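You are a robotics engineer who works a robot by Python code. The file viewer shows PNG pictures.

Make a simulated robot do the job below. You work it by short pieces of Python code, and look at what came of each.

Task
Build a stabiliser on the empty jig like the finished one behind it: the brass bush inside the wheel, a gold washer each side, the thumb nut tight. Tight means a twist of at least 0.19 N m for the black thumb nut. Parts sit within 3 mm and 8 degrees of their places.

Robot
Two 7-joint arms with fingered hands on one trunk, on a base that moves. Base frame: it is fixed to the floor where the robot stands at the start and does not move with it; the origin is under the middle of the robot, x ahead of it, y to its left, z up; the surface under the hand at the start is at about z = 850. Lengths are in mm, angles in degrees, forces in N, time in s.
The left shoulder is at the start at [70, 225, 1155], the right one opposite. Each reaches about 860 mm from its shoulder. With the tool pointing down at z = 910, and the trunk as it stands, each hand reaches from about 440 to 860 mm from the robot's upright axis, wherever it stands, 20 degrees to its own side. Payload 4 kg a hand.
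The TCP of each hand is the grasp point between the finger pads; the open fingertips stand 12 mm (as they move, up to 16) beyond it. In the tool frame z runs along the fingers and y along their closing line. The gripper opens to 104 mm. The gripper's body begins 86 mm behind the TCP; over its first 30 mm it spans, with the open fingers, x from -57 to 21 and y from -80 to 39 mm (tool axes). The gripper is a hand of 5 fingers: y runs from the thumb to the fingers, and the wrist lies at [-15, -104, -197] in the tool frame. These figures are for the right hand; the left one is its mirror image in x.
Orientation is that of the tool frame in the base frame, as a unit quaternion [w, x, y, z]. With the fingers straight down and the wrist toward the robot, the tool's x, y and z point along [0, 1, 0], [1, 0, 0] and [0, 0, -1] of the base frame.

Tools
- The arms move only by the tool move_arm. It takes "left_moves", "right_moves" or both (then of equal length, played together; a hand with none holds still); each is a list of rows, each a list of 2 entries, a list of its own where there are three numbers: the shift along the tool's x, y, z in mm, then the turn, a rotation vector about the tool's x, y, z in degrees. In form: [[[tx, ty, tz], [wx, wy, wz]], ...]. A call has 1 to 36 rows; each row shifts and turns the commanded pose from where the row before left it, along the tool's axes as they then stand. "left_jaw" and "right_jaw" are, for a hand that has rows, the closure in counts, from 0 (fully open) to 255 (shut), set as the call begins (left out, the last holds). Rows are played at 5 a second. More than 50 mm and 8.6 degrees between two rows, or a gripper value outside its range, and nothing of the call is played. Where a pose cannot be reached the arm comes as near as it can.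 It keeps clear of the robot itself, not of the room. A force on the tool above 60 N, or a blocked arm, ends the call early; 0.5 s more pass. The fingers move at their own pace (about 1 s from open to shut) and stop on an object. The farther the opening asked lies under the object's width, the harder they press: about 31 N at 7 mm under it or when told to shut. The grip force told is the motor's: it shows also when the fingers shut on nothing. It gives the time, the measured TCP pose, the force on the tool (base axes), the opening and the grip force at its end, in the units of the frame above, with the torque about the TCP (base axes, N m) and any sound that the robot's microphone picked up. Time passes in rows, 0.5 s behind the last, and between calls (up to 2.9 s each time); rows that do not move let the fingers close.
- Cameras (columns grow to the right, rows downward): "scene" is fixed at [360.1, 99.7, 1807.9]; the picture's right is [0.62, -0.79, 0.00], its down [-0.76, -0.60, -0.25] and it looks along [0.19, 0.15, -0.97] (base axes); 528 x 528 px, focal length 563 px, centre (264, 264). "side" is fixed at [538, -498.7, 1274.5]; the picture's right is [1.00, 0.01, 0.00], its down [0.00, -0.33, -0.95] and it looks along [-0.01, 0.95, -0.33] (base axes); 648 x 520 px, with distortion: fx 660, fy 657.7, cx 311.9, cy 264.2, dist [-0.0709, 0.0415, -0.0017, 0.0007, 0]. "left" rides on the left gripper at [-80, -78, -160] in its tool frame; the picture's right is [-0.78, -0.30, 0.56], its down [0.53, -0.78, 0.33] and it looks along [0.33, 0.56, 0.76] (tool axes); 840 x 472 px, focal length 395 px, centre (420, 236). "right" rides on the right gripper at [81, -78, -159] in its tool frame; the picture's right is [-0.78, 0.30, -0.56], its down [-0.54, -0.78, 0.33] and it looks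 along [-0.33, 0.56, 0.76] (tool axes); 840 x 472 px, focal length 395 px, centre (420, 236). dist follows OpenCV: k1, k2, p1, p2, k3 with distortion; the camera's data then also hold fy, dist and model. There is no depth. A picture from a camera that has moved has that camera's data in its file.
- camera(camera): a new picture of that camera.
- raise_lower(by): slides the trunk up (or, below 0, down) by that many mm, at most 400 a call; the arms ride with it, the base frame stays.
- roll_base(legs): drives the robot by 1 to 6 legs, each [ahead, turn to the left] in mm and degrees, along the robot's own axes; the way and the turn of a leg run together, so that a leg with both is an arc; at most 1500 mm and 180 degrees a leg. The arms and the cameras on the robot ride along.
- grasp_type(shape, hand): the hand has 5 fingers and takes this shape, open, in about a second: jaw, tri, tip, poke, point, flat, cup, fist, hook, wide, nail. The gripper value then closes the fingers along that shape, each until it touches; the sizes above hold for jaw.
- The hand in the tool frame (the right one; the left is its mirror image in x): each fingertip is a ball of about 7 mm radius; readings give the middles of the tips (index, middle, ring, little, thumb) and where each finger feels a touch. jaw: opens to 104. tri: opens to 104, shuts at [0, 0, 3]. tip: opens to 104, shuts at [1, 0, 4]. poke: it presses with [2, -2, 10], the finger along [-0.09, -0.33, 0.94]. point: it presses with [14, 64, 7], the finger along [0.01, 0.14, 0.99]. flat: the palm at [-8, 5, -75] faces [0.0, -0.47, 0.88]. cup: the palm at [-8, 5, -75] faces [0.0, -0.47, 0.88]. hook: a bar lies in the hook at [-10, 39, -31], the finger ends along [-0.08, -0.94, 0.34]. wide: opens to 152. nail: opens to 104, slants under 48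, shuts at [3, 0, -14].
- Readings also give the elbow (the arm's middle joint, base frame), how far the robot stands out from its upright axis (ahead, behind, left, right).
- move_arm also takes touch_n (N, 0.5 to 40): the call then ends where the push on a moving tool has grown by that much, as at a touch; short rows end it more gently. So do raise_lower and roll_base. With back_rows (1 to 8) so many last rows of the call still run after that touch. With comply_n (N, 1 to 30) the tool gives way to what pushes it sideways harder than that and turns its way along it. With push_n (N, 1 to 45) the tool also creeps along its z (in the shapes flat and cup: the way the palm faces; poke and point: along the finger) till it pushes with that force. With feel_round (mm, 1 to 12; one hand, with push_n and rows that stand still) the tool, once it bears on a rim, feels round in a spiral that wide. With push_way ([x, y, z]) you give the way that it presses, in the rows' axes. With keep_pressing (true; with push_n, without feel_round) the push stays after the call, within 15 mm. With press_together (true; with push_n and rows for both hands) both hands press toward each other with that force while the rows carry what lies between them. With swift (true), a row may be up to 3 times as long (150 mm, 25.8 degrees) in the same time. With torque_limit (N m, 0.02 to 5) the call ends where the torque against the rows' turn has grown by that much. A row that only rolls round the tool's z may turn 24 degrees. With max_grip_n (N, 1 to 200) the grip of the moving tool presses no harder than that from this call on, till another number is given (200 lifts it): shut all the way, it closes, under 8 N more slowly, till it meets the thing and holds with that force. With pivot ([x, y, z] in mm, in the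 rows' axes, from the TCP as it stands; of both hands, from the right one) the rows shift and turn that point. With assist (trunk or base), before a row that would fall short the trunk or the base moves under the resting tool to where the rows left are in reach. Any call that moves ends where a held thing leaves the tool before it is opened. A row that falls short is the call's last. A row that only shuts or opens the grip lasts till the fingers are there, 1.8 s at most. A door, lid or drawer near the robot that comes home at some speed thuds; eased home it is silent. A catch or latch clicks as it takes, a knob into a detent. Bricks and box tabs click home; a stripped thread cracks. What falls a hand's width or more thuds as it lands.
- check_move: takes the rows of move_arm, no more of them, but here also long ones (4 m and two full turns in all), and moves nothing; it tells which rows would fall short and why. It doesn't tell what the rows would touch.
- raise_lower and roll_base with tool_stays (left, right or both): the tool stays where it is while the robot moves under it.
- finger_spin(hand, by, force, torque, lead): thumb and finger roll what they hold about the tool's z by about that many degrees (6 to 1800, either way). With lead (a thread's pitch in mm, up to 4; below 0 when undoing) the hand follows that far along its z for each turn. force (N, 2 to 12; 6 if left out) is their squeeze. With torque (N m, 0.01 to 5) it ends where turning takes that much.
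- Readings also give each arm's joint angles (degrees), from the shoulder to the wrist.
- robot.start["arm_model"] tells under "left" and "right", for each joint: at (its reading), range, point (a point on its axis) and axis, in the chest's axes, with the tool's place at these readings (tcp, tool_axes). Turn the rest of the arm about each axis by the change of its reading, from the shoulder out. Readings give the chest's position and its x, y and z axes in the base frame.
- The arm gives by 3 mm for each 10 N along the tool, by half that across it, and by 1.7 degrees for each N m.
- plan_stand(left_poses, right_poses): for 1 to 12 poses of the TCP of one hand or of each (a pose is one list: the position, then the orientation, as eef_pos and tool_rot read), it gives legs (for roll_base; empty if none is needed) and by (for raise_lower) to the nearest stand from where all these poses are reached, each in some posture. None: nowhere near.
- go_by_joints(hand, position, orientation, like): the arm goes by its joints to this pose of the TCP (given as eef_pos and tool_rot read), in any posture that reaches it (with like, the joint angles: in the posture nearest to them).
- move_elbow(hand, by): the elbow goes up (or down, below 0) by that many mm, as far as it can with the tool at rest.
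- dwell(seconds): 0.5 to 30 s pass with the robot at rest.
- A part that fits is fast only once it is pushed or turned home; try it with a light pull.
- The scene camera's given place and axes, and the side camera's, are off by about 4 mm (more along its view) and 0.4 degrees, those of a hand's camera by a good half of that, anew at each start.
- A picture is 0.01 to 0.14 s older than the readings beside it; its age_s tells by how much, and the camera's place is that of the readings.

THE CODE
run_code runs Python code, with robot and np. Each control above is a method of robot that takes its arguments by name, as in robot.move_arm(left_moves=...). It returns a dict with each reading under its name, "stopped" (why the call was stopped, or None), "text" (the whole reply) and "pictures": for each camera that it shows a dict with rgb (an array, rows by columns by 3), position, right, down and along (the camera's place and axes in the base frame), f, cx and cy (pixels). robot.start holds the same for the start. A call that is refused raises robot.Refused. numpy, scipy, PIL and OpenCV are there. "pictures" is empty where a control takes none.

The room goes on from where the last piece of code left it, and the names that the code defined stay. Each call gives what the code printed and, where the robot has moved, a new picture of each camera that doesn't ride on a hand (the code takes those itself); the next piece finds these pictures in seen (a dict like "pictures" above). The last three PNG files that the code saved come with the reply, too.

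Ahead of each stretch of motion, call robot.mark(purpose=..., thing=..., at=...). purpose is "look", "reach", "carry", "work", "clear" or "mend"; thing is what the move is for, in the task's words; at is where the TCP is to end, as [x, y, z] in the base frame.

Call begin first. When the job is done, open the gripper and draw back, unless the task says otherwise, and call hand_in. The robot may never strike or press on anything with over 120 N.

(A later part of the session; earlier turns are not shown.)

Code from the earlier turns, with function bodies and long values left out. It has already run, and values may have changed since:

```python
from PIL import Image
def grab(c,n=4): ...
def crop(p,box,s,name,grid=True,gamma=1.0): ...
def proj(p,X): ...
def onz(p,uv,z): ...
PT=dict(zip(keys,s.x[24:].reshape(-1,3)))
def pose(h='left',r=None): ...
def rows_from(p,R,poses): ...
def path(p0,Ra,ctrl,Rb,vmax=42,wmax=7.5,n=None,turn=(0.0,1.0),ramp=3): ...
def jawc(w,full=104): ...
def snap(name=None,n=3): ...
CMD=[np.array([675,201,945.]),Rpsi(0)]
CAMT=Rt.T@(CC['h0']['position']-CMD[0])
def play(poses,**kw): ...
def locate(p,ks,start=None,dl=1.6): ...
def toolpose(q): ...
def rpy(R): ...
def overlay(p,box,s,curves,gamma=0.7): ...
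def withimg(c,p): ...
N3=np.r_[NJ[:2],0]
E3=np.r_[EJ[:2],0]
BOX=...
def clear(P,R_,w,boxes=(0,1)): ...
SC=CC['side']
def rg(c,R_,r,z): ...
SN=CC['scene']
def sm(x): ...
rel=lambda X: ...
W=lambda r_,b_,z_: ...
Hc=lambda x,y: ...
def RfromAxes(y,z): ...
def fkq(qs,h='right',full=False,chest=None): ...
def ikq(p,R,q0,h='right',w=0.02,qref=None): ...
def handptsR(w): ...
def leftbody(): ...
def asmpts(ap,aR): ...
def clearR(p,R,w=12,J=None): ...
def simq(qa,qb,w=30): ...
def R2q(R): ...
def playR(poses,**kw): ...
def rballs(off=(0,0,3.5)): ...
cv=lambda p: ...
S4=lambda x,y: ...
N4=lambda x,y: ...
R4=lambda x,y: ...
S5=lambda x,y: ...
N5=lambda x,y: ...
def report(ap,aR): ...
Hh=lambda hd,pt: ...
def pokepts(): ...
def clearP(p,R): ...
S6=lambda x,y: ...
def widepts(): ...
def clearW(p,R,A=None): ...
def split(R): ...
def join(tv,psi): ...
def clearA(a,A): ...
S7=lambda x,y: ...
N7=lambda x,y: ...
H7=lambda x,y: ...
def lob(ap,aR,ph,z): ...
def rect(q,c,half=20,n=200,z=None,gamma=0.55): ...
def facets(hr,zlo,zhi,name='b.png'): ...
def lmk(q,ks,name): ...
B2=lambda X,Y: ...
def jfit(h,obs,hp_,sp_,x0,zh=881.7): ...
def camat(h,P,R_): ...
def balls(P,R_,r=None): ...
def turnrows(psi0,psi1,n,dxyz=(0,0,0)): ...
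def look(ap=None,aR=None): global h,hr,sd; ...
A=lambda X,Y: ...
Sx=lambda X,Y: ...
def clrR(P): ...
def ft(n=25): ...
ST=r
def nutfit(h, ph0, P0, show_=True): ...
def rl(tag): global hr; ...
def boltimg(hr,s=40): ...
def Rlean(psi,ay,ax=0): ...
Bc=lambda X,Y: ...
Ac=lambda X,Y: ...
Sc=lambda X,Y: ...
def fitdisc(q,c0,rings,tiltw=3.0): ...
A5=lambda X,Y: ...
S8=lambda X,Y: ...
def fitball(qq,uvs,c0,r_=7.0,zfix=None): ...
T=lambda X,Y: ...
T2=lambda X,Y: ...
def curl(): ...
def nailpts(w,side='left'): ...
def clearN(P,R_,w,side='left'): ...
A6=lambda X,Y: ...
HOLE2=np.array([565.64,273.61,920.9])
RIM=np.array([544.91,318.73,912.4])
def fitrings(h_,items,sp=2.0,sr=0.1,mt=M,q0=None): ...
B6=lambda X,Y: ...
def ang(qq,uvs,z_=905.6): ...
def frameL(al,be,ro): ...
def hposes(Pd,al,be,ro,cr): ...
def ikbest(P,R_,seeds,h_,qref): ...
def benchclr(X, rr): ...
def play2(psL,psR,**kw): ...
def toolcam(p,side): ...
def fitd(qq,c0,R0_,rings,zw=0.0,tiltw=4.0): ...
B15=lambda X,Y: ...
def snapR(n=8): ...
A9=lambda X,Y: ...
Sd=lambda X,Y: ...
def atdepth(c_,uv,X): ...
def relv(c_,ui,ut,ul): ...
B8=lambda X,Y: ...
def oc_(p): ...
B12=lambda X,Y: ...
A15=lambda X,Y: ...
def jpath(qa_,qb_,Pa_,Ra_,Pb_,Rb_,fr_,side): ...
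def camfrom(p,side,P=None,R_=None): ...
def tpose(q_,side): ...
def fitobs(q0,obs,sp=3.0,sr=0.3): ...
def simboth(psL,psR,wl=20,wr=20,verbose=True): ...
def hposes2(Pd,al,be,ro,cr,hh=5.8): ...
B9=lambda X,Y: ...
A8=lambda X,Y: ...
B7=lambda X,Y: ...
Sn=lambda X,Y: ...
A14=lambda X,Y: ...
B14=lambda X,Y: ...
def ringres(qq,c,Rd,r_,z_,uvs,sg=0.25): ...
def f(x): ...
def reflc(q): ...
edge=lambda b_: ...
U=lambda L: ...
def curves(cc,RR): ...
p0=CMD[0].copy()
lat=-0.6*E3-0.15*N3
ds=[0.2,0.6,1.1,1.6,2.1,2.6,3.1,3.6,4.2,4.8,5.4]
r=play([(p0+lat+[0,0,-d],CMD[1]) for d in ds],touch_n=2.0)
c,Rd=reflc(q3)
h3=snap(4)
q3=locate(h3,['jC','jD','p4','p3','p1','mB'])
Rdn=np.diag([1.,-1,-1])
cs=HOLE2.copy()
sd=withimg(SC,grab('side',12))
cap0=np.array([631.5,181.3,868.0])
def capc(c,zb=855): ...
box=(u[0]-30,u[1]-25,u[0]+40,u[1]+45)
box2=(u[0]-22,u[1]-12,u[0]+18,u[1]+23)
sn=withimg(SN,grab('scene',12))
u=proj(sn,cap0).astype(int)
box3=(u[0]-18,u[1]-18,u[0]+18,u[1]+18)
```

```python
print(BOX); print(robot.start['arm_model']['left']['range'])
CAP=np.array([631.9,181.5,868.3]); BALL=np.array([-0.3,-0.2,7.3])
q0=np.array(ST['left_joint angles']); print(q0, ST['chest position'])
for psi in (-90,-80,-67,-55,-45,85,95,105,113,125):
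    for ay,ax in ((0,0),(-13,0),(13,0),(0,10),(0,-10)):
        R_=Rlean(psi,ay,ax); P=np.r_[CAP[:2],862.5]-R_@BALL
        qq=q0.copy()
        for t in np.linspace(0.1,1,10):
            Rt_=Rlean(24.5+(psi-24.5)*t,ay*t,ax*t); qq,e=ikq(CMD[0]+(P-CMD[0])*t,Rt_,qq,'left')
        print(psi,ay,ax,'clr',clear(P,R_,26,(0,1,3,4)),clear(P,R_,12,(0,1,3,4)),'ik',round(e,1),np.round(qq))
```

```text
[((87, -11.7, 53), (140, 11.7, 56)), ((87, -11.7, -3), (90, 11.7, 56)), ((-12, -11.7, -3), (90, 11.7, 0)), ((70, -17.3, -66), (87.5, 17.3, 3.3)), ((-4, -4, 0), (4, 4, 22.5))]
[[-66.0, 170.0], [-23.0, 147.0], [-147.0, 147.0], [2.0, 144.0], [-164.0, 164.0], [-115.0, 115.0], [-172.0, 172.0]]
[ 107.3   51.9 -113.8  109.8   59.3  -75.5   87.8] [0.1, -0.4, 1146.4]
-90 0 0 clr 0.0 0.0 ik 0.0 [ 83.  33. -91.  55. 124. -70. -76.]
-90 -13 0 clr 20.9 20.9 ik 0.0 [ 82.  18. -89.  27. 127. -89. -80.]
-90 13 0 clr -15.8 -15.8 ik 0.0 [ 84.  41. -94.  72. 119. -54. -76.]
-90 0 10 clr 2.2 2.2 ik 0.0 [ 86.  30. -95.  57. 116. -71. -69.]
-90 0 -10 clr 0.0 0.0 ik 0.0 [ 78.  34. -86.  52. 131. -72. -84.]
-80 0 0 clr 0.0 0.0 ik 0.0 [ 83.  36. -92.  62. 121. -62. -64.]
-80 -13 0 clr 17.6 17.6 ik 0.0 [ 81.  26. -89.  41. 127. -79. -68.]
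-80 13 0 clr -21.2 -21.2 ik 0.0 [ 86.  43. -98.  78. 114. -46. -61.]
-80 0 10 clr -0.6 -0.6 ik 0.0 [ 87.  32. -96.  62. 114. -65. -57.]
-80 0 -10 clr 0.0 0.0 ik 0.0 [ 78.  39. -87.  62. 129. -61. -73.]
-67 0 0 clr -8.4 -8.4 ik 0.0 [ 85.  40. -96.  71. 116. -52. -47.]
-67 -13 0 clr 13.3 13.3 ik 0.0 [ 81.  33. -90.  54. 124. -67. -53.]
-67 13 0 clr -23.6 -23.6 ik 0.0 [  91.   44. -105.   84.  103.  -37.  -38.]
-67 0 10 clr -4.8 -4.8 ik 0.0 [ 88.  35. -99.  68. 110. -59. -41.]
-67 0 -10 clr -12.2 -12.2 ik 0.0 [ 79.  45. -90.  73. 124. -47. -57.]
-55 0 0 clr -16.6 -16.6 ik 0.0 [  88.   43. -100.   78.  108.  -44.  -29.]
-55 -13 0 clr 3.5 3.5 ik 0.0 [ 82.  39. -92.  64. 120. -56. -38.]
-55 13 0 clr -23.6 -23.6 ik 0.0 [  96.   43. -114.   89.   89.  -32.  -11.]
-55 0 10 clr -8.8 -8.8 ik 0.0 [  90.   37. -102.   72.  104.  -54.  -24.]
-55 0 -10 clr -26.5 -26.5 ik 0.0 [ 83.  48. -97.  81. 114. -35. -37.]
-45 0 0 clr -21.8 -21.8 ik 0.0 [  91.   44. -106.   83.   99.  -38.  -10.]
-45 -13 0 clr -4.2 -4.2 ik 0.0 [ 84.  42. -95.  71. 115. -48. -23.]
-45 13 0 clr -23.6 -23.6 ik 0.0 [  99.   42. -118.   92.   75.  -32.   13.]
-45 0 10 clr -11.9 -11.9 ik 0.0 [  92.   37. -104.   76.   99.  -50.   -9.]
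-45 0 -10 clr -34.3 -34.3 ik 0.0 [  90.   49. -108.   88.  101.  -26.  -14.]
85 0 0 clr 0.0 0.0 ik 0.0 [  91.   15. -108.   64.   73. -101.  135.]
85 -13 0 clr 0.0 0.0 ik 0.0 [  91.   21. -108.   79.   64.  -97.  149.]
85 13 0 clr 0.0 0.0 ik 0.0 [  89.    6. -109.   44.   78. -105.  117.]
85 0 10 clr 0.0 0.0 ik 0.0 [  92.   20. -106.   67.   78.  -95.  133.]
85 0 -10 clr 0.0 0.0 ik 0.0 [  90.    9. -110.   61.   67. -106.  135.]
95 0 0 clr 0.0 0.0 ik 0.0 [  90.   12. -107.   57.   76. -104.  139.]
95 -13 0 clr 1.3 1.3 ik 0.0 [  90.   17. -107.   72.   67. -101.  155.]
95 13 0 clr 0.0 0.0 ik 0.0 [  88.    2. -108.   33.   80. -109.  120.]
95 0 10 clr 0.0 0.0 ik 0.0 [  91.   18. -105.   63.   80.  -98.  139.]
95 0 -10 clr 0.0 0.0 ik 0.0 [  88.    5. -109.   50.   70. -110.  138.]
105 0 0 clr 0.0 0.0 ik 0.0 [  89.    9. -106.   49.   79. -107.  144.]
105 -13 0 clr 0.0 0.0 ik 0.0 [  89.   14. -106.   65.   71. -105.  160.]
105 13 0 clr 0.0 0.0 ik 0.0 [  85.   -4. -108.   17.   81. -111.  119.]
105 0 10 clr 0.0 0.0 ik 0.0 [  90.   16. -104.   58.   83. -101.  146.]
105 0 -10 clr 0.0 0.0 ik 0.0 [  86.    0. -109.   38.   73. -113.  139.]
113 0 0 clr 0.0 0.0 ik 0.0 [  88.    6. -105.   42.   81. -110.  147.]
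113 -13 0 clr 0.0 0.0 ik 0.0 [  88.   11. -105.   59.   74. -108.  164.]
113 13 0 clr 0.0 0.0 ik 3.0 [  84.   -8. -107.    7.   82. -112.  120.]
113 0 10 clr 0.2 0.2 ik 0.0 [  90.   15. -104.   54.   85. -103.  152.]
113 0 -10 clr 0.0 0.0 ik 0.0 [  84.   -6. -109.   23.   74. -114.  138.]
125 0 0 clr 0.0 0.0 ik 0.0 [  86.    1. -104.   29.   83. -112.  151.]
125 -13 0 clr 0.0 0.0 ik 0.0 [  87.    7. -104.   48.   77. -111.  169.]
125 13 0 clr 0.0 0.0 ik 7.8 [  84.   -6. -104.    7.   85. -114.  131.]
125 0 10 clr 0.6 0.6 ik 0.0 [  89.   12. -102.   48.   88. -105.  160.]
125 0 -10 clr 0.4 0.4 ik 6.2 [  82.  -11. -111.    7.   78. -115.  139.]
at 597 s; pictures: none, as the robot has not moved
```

```python
Rc=Rlean(-76,-14); Pc=np.r_[CAP[:2],862.6]-Rc@BALL
Phc=Pc+14*N3+[0,0,26]
def vis(P,R_,X):
    C=P+R_@CAMT; t=(976-C[2])/(X[2]-C[2]); return rel(C+t*(X-C))[:2].round(1)
print(Pc,rel(Pc),'ray at tab height',vis(Phc,Rc,CAP),vis(Pc,Rc,CAP))
pS=np.array([564.82,274.03,936.0]); RS=CMD[1].copy()
lift=[(pS+[0,0,d],RS) for d in (2,6,13)]
ctrl=[pS+[0,0,60],W(70,75,1010),W(150,75,975),Phc+14*N3+[0,0,30],Phc]
ps=lift+path(pS+[0,0,13],RS,ctrl,Rc,vmax=26,wmax=7.5,turn=(0.12,0.85),ramp=2)
qq=q0.copy()
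for P,R_ in ps:
    qq,e=ikq(P,R_,qq,'left'); print(np.round(rel(P)),np.round(rpy(R_)),clear(P,R_,30,(0,1)),clear(P,R_,30,(3,4)),round(e,1),np.round(qq))
rows=rows_from(pS,RS,ps); print([round(np.linalg.norm(x[0])) for x in rows])
print(robot.check_move(left_moves=rows)['text'].split('left fingertips')[0])
for t in np.linspace(0,1,6): print(clear(Phc+(Pc-Phc)*t,Rc,30,(0,1,3,4)),end=' ')
```

```text
[633.94 181.8  869.61] [160.58  24.54 869.61] ray at tab height [113.6  16.7] [106.8   7.2]
[ 48.   0. 938.] [ 3.  1. 25.] 29.9 14.3 0.0 [ 107.   52. -114.  110.   60.  -76.   87.]
[ 48.   0. 942.] [ 3.  1. 25.] 30.8 15.5 0.0 [ 108.   52. -114.  110.   60.  -76.   87.]
[ 48.   0. 949.] [ 3.  1. 25.] 30.8 18.8 0.0 [ 109.   52. -113.  110.   61.  -77.   86.]
[ 48.   0. 953.] [ 3.  1. 25.] 30.8 21.2 0.0 [ 109.   52. -113.  110.   62.  -77.   86.]
[ 48.   1. 963.] [ 3.  1. 25.] 30.5 28.9 0.0 [ 110.   52. -112.  109.   63.  -78.   85.]
[ 50.   6. 976.] [ 3.  1. 25.] 28.7 39.1 0.0 [ 111.   52. -112.  108.   64.  -78.   83.]
[ 52.  13. 987.] [ 2.  2. 19.] 27.9 49.0 0.0 [ 112.   53. -111.  106.   67.  -74.   75.]
[ 57.  23. 994.] [ 1.  3. 12.] 27.7 55.4 0.0 [ 111.   54. -109.  103.   70.  -70.   65.]
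[ 62.  34. 999.] [-0.  3.  5.] 26.7 60.2 0.0 [ 111.   54. -108.   99.   75.  -65.   54.]
[  69.   45. 1001.] [-1.  4. -3.] 26.7 62.0 0.0 [ 109.   54. -106.   94.   81.  -62.   43.]
[  77.   55. 1001.] [ -3.   4. -10.] 28.8 63.6 0.0 [ 107.   52. -104.   89.   87.  -59.   30.]
[ 87.  64. 999.] [ -4.   5. -17.] 31.9 65.1 0.0 [ 104.   50. -102.   83.   93.  -58.   18.]
[ 98.  69. 995.] [ -6.   5. -24.] 35.4 65.2 0.0 [101.  48. -99.  78. 100. -58.   6.]
[110.  72. 990.] [ -7.   4. -31.] 38.9 63.6 0.0 [ 98.  45. -96.  72. 105. -60.  -5.]
[122.  73. 984.] [ -8.   4. -39.] 41.2 61.4 0.0 [ 96.  42. -93.  66. 110. -62. -16.]
[132.  71. 976.] [-10.   4. -46.] 42.5 59.1 0.0 [ 93.  39. -91.  60. 114. -66. -26.]
[141.  69. 966.] [-11.   3. -53.] 42.2 56.8 0.0 [ 91.  36. -89.  54. 118. -70. -36.]
[148.  65. 956.] [-12.   2. -60.] 42.0 54.7 0.0 [ 89.  32. -87.  47. 120. -75. -45.]
[153.  60. 944.] [-13.   1. -67.] 42.8 53.3 0.0 [ 88.  28. -86.  39. 122. -80. -55.]
[157.  55. 933.] [-14.   0. -74.] 45.7 52.9 0.0 [ 86.  22. -85.  29. 124. -86. -65.]
[159.  50. 921.] [-14.   0. -76.] 45.5 48.0 0.0 [ 85.  22. -85.  30. 124. -86. -66.]
[160.  45. 909.] [-14.   0. -76.] 41.2 42.7 0.0 [ 84.  24. -85.  33. 124. -84. -65.]
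[161.  40. 899.] [-14.   0. -76.] 32.9 39.1 0.0 [ 83.  25. -85.  36. 124. -82. -64.]
[161.  39. 896.] [-14.   0. -76.] 30.1 37.5 0.0 [ 83.  25. -85.  37. 124. -82. -64.]
[2, 4, 7, 4, 11, 13, 13, 13, 13, 13, 13, 13, 13, 13, 13, 13, 13, 13, 13, 13, 13, 13, 11, 4]
every row is in reach

30.1 26.4 23.4 21.0 20.1 18.0
at 597 s; pictures: scene, side
```

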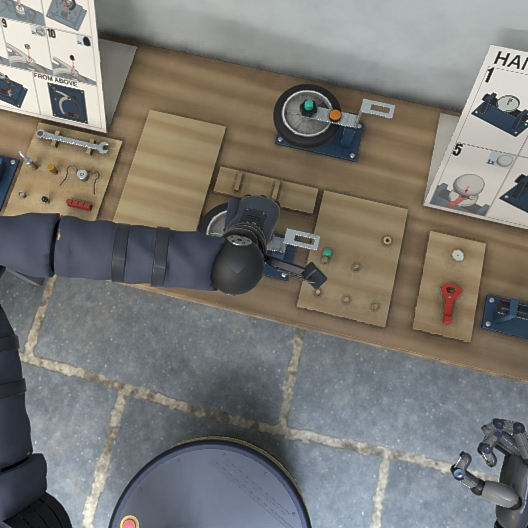

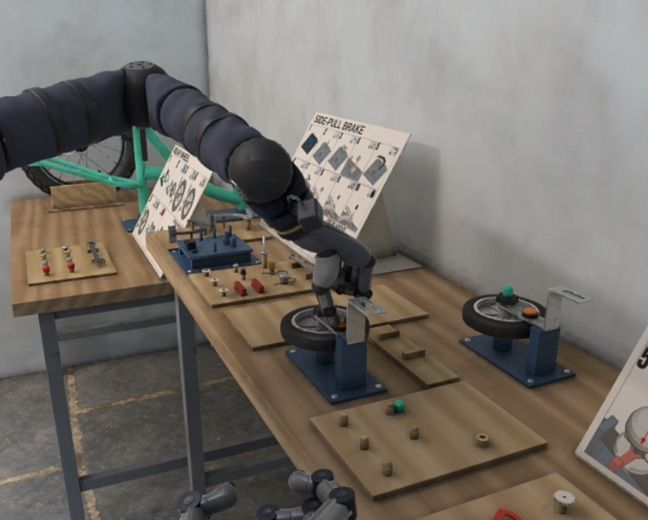

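```python
CMD[0]=pS.copy()
robot.mark(purpose='clear',thing='orange reflector',at=[float(x) for x in pS+[0,0,20]])
r=play([(pS+[0,0,d],RS) for d in (2,6,13,20)],left_jaw=jawc(28))
h4=snap(2)
# re-base the commanded pose on the free-air reading (it read cmd+(0.2,0.2,-1.5) here before)
print('re-base',pose('left')[0]-np.array([0.2,0.2,-1.5])-CMD[0]); CMD[0]=pose('left')[0]-np.array([0.2,0.2,-1.5])
robot.mark(purpose='reach',thing='green cap',at=[float(x) for x in Pc])
ctrl=[CMD[0]+[0,0,40],W(70,70,1008),W(150,72,975),Phc+14*N3+[0,0,30],Phc]
ps=path(CMD[0],CMD[1],ctrl,Rc,vmax=26,wmax=7.8,turn=(0.08,0.87),ramp=2)
print(len(ps),min(clear(P,R_,30,(0,1,3,4)) for P,R_ in ps))
r=play(ps)
h5=snap(4); Image.fromarray(h5['rgb']).save('h5.png')
crop(h4,(360,230,540,370),6,'a.png',gamma=0.6)
```

```text
t 598.0 stop None | pos [565.2 274.2 956.8] rpy [ 2.59  0.85 24.45] F [0.0, 0.5, -0.4] T [-0.01, -0.01, -0.01] w 28.7 gf 0.0
    left_fingertips: [[0.0, 20.6, 4.1], [8.2, -4.1, -47.3], [24.9, -7.0, -56.4], [35.8, -8.4, -61.3], [0.2, -21.6, 2.7]]
    left joints allow a turn about the tool's z of: [210.0, -120.0]
   cmd [564.82 274.03 956.  ] fk [565.42 274.22 956.79]
re-base [ 0.18 -0.03  2.3 ]
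19 25.7
t 602.3 stop None | pos [646.7 187.8 893.7] rpy [-13.92  -0.26 -75.96] F [0.4, -1.2, 0.1] T [0.02, -0.01, 0.01] w 28.7 gf 0.1
    left_fingertips: [[0.0, 20.6, 4.1], [8.2, -4.1, -47.3], [24.9, -7.0, -56.4], [35.8, -8.4, -61.3], [0.2, -21.6, 2.7]]
    left joints allow a turn about the tool's z of: [10.0, -170.0]
   cmd [646.67 187.63 895.61] fk [646.69 187.79 892.88]
at 602 s; pictures: scene, side, h5.png, a.png
```

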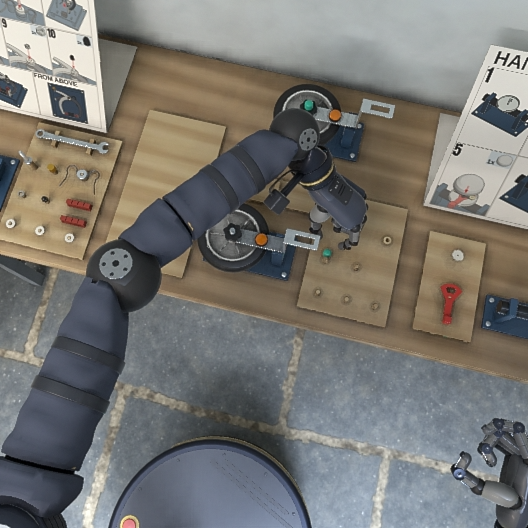

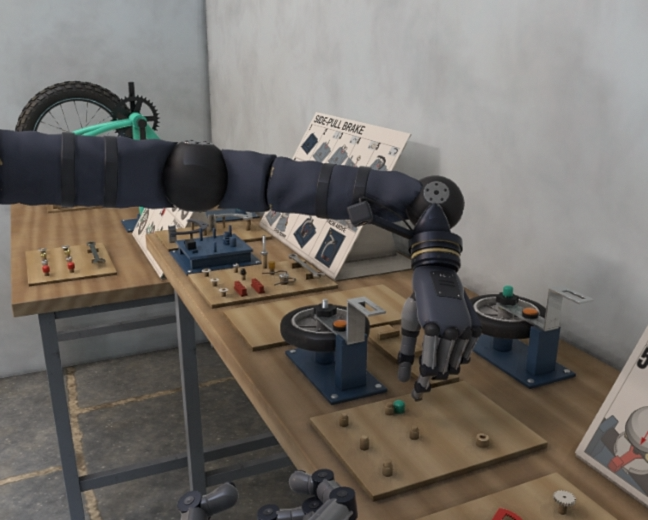

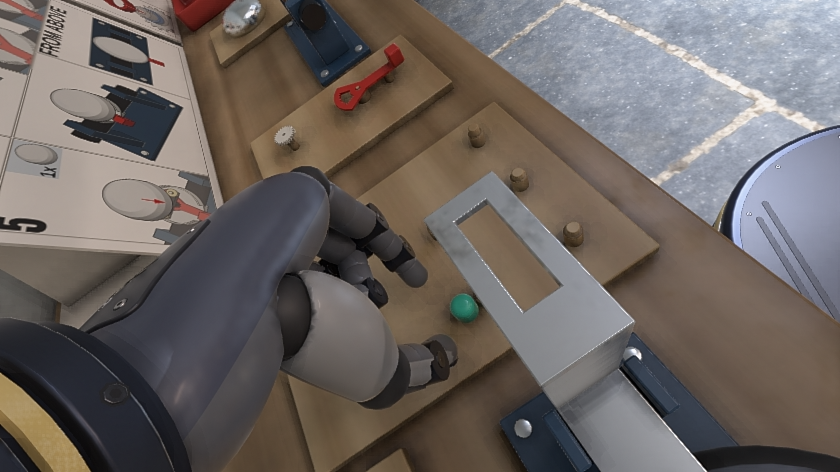

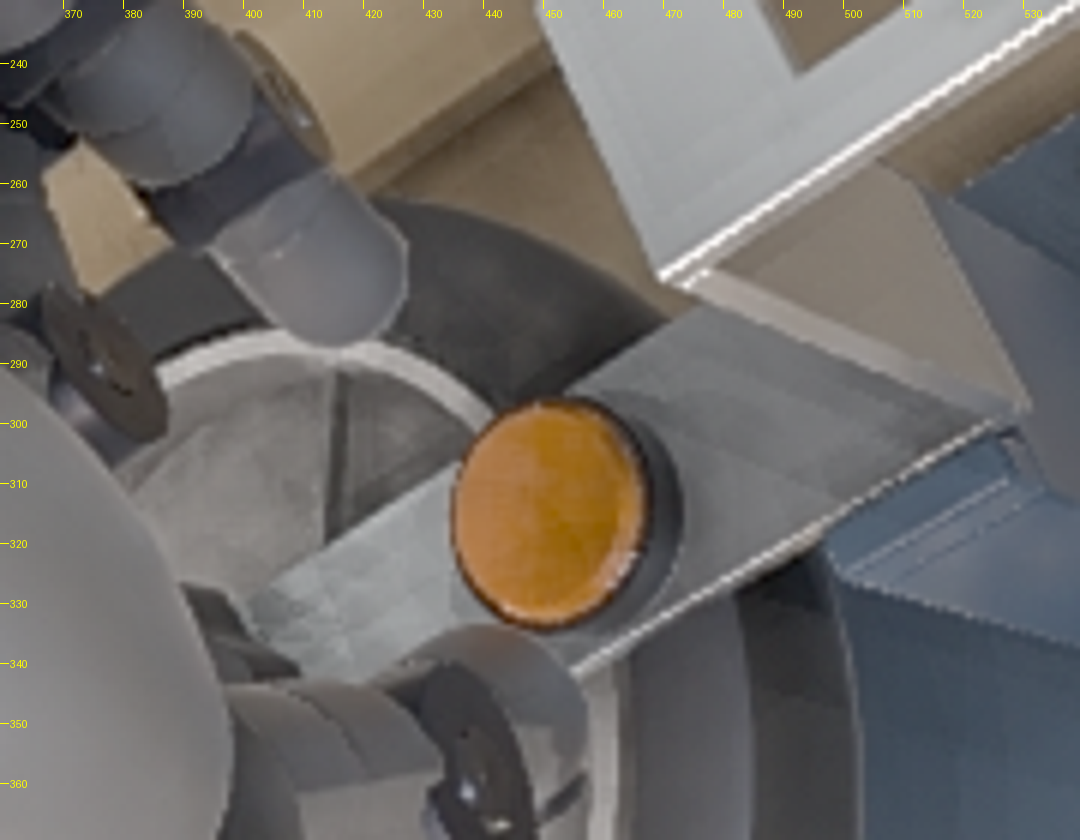

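```python
q5=locate(h5,['jC','p2','p1'])
T5,R5=toolpose(q5); print(T5,rpy(R5))
u=proj(q5,CAP).astype(int); box=(u[0]-25,u[1]-25,u[0]+25,u[1]+25); print(box)
def capc(c,zb=854.8): return [(rg([c[0],c[1],0],np.eye(3),7,zb),'red'),(rg([c[0],c[1],0],np.eye(3),7,c[2]-3.3),'yellow')]
overlay(q5,box,18,capc(CAP),gamma=0.7).save('a.png')
sd=withimg(SC,grab('side',16)); sn=withimg(SN,grab('scene',16))
BT=np.array([545.4,316.8,942.6])
bc=lambda B:[(rg(B,np.eye(3),4,0),'red'),(rg([B[0],B[1],931.8],np.eye(3),15.3,0),'cyan')]
u=proj(sd,BT).astype(int); box2=(u[0]-22,u[1]-12,u[0]+22,u[1]+28); print(box2)
a=overlay(sd,box2,20,bc(BT),gamma=0.6)
u=proj(sd,PT['mcap']).astype(int); box3=(u[0]-22,u[1]-10,u[0]+22,u[1]+30); print(box3)
b=overlay(sd,box3,20,[(rg(PT['mcap'],np.eye(3),7,-3.3),'red'),(rg(PT['mcap'],np.eye(3),7,-13.5),'red')],gamma=0.6)
im=Image.new('RGB',(a.width*2,a.height)); im.paste(a,(0,0)); im.paste(b,(a.width,0)); im.save('b.png')
u=proj(sn,BT).astype(int); box3=(u[0]-18,u[1]-18,u[0]+18,u[1]+18); print(box3)
overlay(sn,box3,24,bc(BT),gamma=0.7).save('c.png')
```

```text
jC [-0.11 -0.03] 0.06;   p2 [-0.27  0.56] 0.11;   p1 [-0.41 -0.49] 0.12;
  d [ 0.18  0.09  0.09 -0.02 -0.    0.03] res 0.9220676719245091 tcp [647.06 189.84 892.41] cmd [646.67 187.63 895.61]
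[647.21 188.94 892.8 ] [-14.02  -0.3  -76.01]
(np.int64(436), np.int64(278), np.int64(486), np.int64(328))
(np.int64(303), np.int64(288), np.int64(347), np.int64(328))
(np.int64(485), np.int64(277), np.int64(529), np.int64(317))
(np.int64(214), np.int64(212), np.int64(250), np.int64(248))
at 602 s; pictures: a.png, b.png, c.png
```

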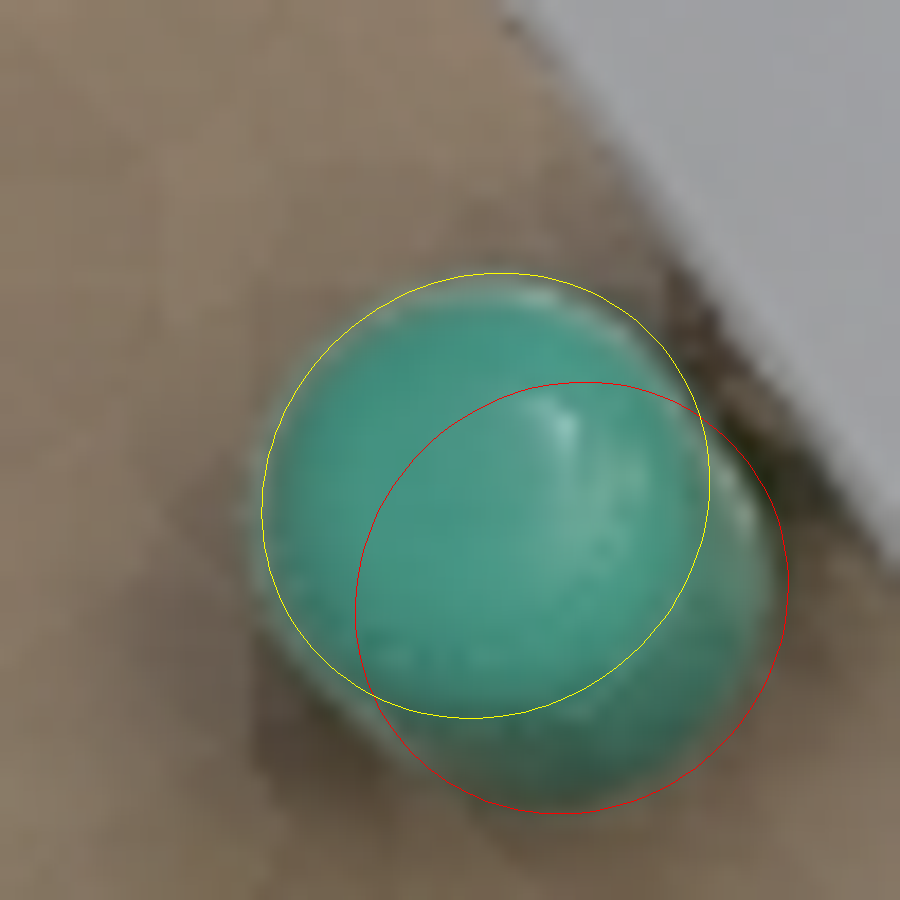

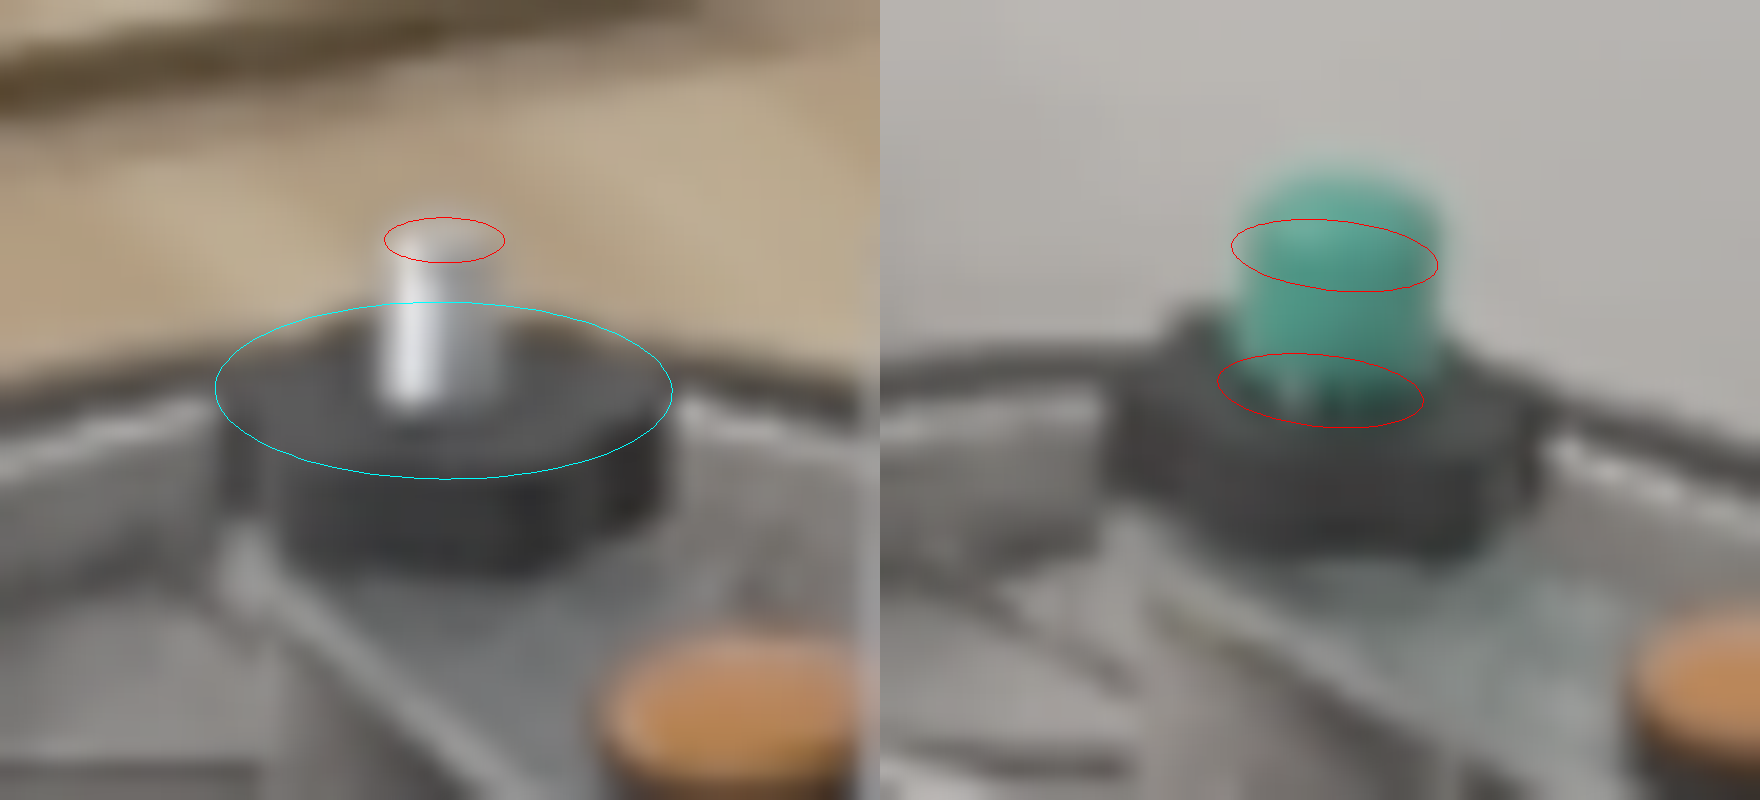

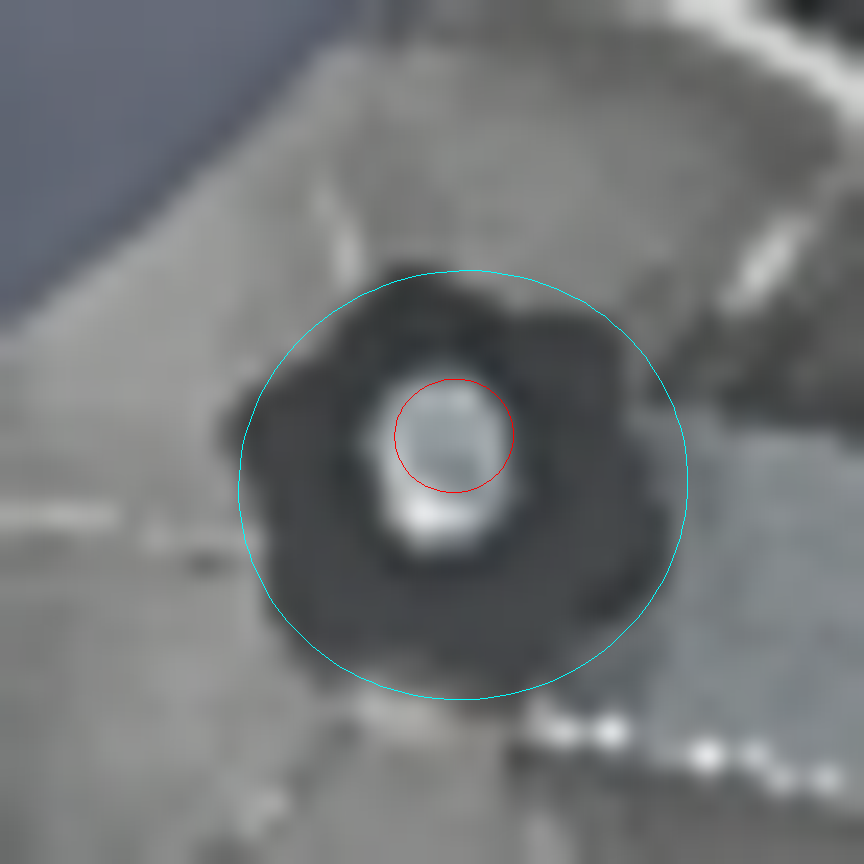

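```python
BT=np.array([545.1,317.6,942.7])
Xm=np.r_[CAP[:2],861.0]; CAP2=onz(q5,proj(q5,Xm)+np.array([-0.67,0.45]),861.0); print(CAP2)
CAP=np.r_[(CAP2[:2]*2+CAP[:2])/3,868.3]
off=CMD[0]-T5
Pc=np.r_[CAP[:2],862.3]-R5@BALL; Pcc=Pc+off; print(Pc,Pcc)
ps=path(CMD[0],CMD[1],[Pcc+[0,0,13]+3*N3,Pcc+[0,0,6],Pcc+[0,0,2]],Rc,vmax=5,ramp=2)+[(Pcc+[0,0,d],Rc) for d in (1.2,0.5,0)]
r=play(ps,touch_n=2.5)
h6=snap(4); q6=locate(h6,['jC','p2','p1']); T6,R6=toolpose(q6); print(T6,'ball',T6+R6@BALL,'cap',CAP)
crop(h6,(380,250,500,380),7,'a.png',gamma=0.6)
sd=withimg(SC,grab('side',12)); u=proj(sd,CAP).astype(int); box2=(u[0]-35,u[1]-30,u[0]+35,u[1]+30)
overlay(sd,box2,14,capc(CAP),gamma=0.6).save('b.png')
sn=withimg(SN,grab('scene',12)); u=proj(sn,CAP).astype(int); box3=(u[0]-25,u[1]-25,u[0]+25,u[1]+25)
overlay(sn,box3,18,capc(CAP)+[(np.array([T6+R6@(BALL+[0,-21,0]),T6+R6@(BALL+[0,21,0])]),'lime')],gamma=0.7).save('c.png')
```

```text
[632.29 181.7  861.  ]
[634.2  181.97 869.31] [633.66 180.66 872.12]
t 604.6 stop None | pos [635.1 179.1 871. ] rpy [-13.92  -0.26 -75.96] F [0.0, 0.1, 0.8] T [0.02, 0.0, 0.02] w 29.2 gf 0.0
    left_fingertips: [[0.0, 20.6, 4.1], [8.2, -4.1, -47.3], [24.9, -7.0, -56.4], [35.8, -8.4, -61.3], [0.2, -21.6, 2.7]]
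    left_touch: [-, -, -, -, [6.9, -24.3, 11.8]]
    left joints allow a turn about the tool's z of: [10.0, -180.0]
   cmd [633.66 180.66 872.12] fk [634.04 181.35 870.22]
   jC [-0.58 -1.2 ] 0.09;   p2 [-0.5  -1.21] 0.12;   p1 [-0.78 -1.92] 0.1;
  d [ 0.6   1.2  -0.32  0.   -0.01 -0.02] res 0.977155408549919 tcp [634.58 182.75 870.11] cmd [633.66 180.66 872.12]
[634.65 181.7  870.53] ball [632.6  181.35 863.52] cap [632.16 181.63 868.3 ]
at 605 s; pictures: scene, side, a.png, b.png, c.png
```

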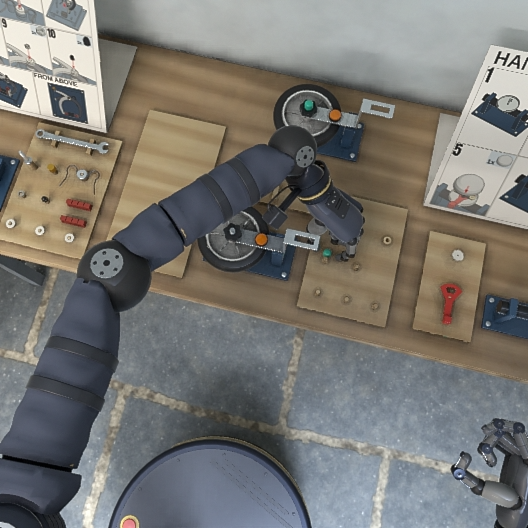

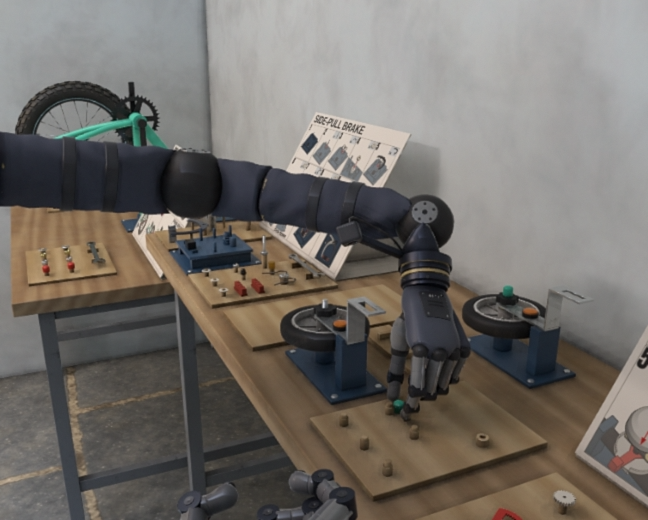

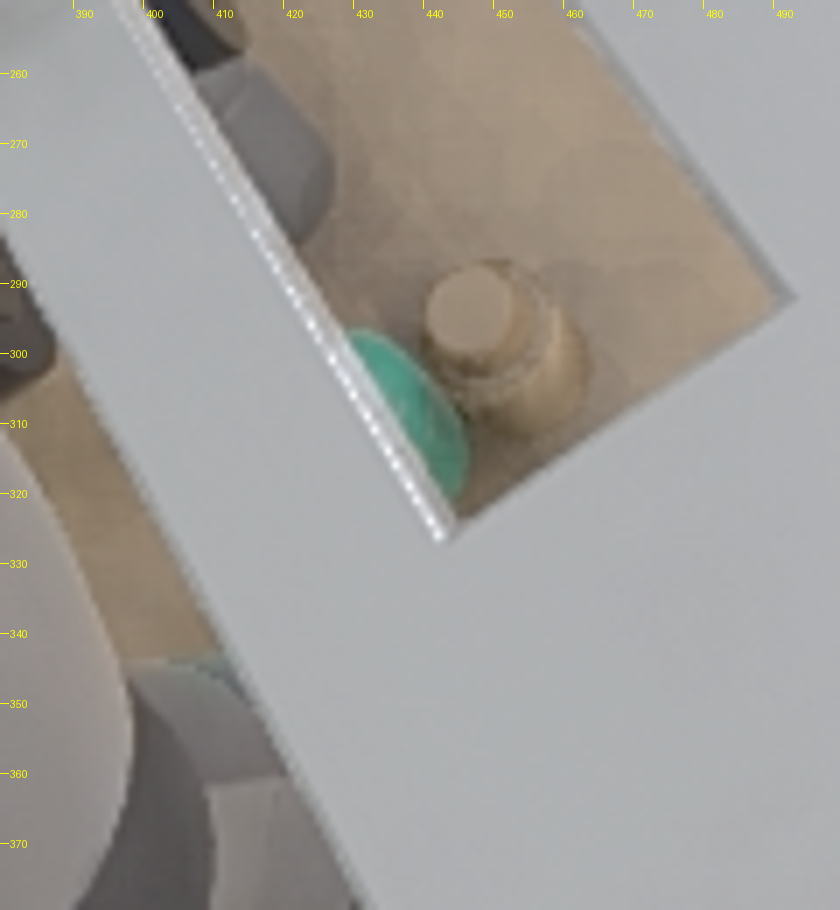

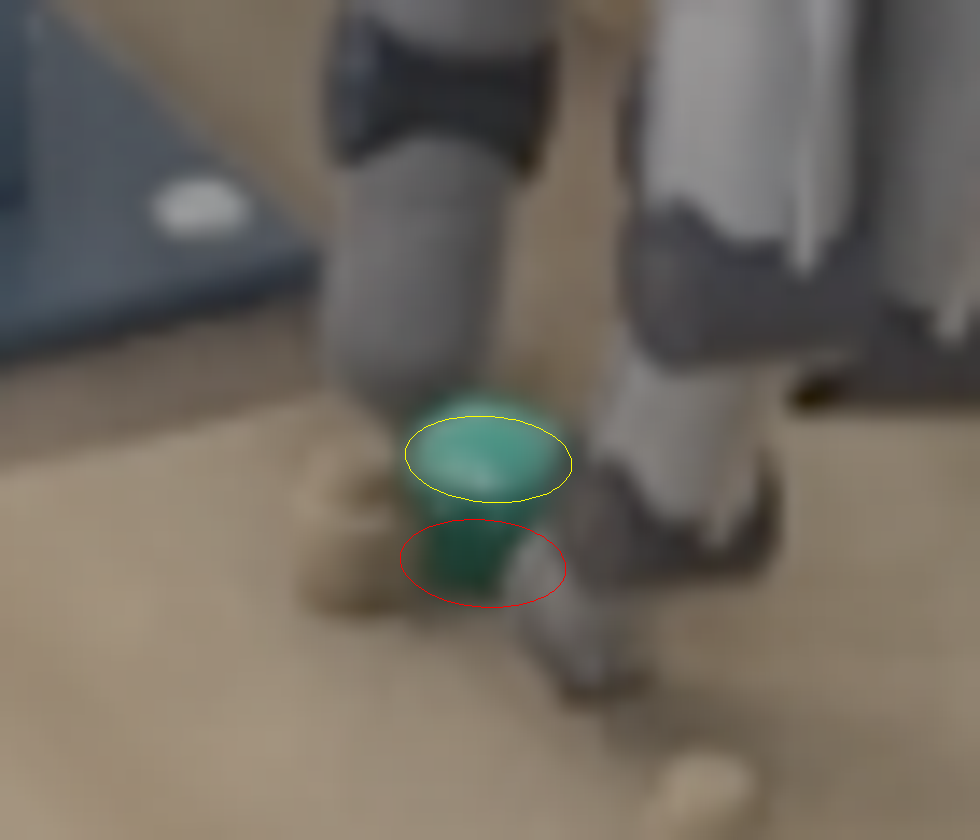

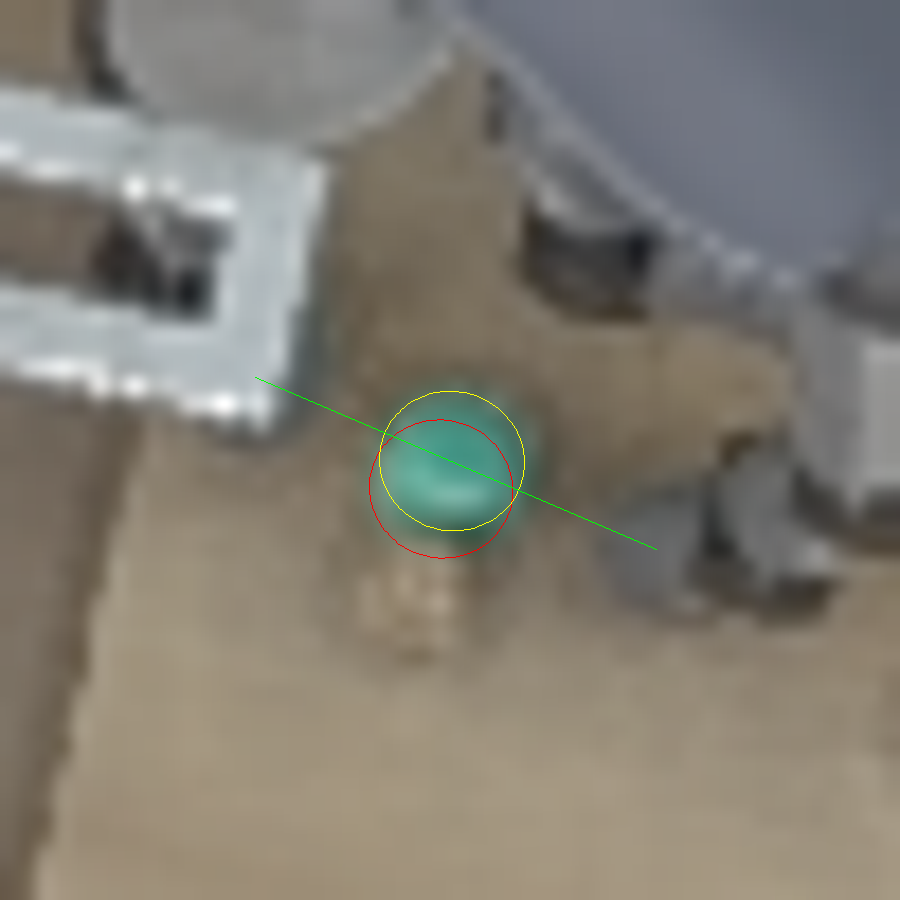

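```python
robot.mark(purpose='reach',thing='green cap',at=[float(x) for x in T6])
r=play([(CMD[0].copy(),CMD[1])]*5,left_jaw=jawc(2),max_grip_n=6)
h7=snap(3)
crop(h7,(380,250,500,380),7,'a.png',gamma=0.6)
sd=withimg(SC,grab('side',12)); overlay(sd,box2,14,capc(CAP),gamma=0.6).save('b.png')
sn=withimg(SN,grab('scene',12)); overlay(sn,box3,18,capc(CAP),gamma=0.7).save('c.png')
```

```text
t 606.7 stop None | pos [635.  179.1 871.4] rpy [-14.02  -0.13 -75.98] F [-0.8, 0.4, 1.6] T [0.02, 0.0, 0.01] w 4.9 gf 5.4
    left_mean force: [-0.06, 0.66, 1.68]
    left_fingertips: [[-1.4, 11.6, 4.4], [7.4, -2.7, -54.2], [24.5, -6.0, -60.9], [35.9, -7.0, -66.6], [-0.2, -14.0, 4.1]]
    left_touch: [[-1.0, 5.8, 4.6], -, -, -, [1.0, -10.2, 4.7]]
    left joints allow a turn about the tool's z of: [10.0, -180.0]
   cmd [633.66 180.66 872.12] fk [633.97 181.35 870.29]
at 607 s; pictures: scene, side, a.png, b.png, c.png
```

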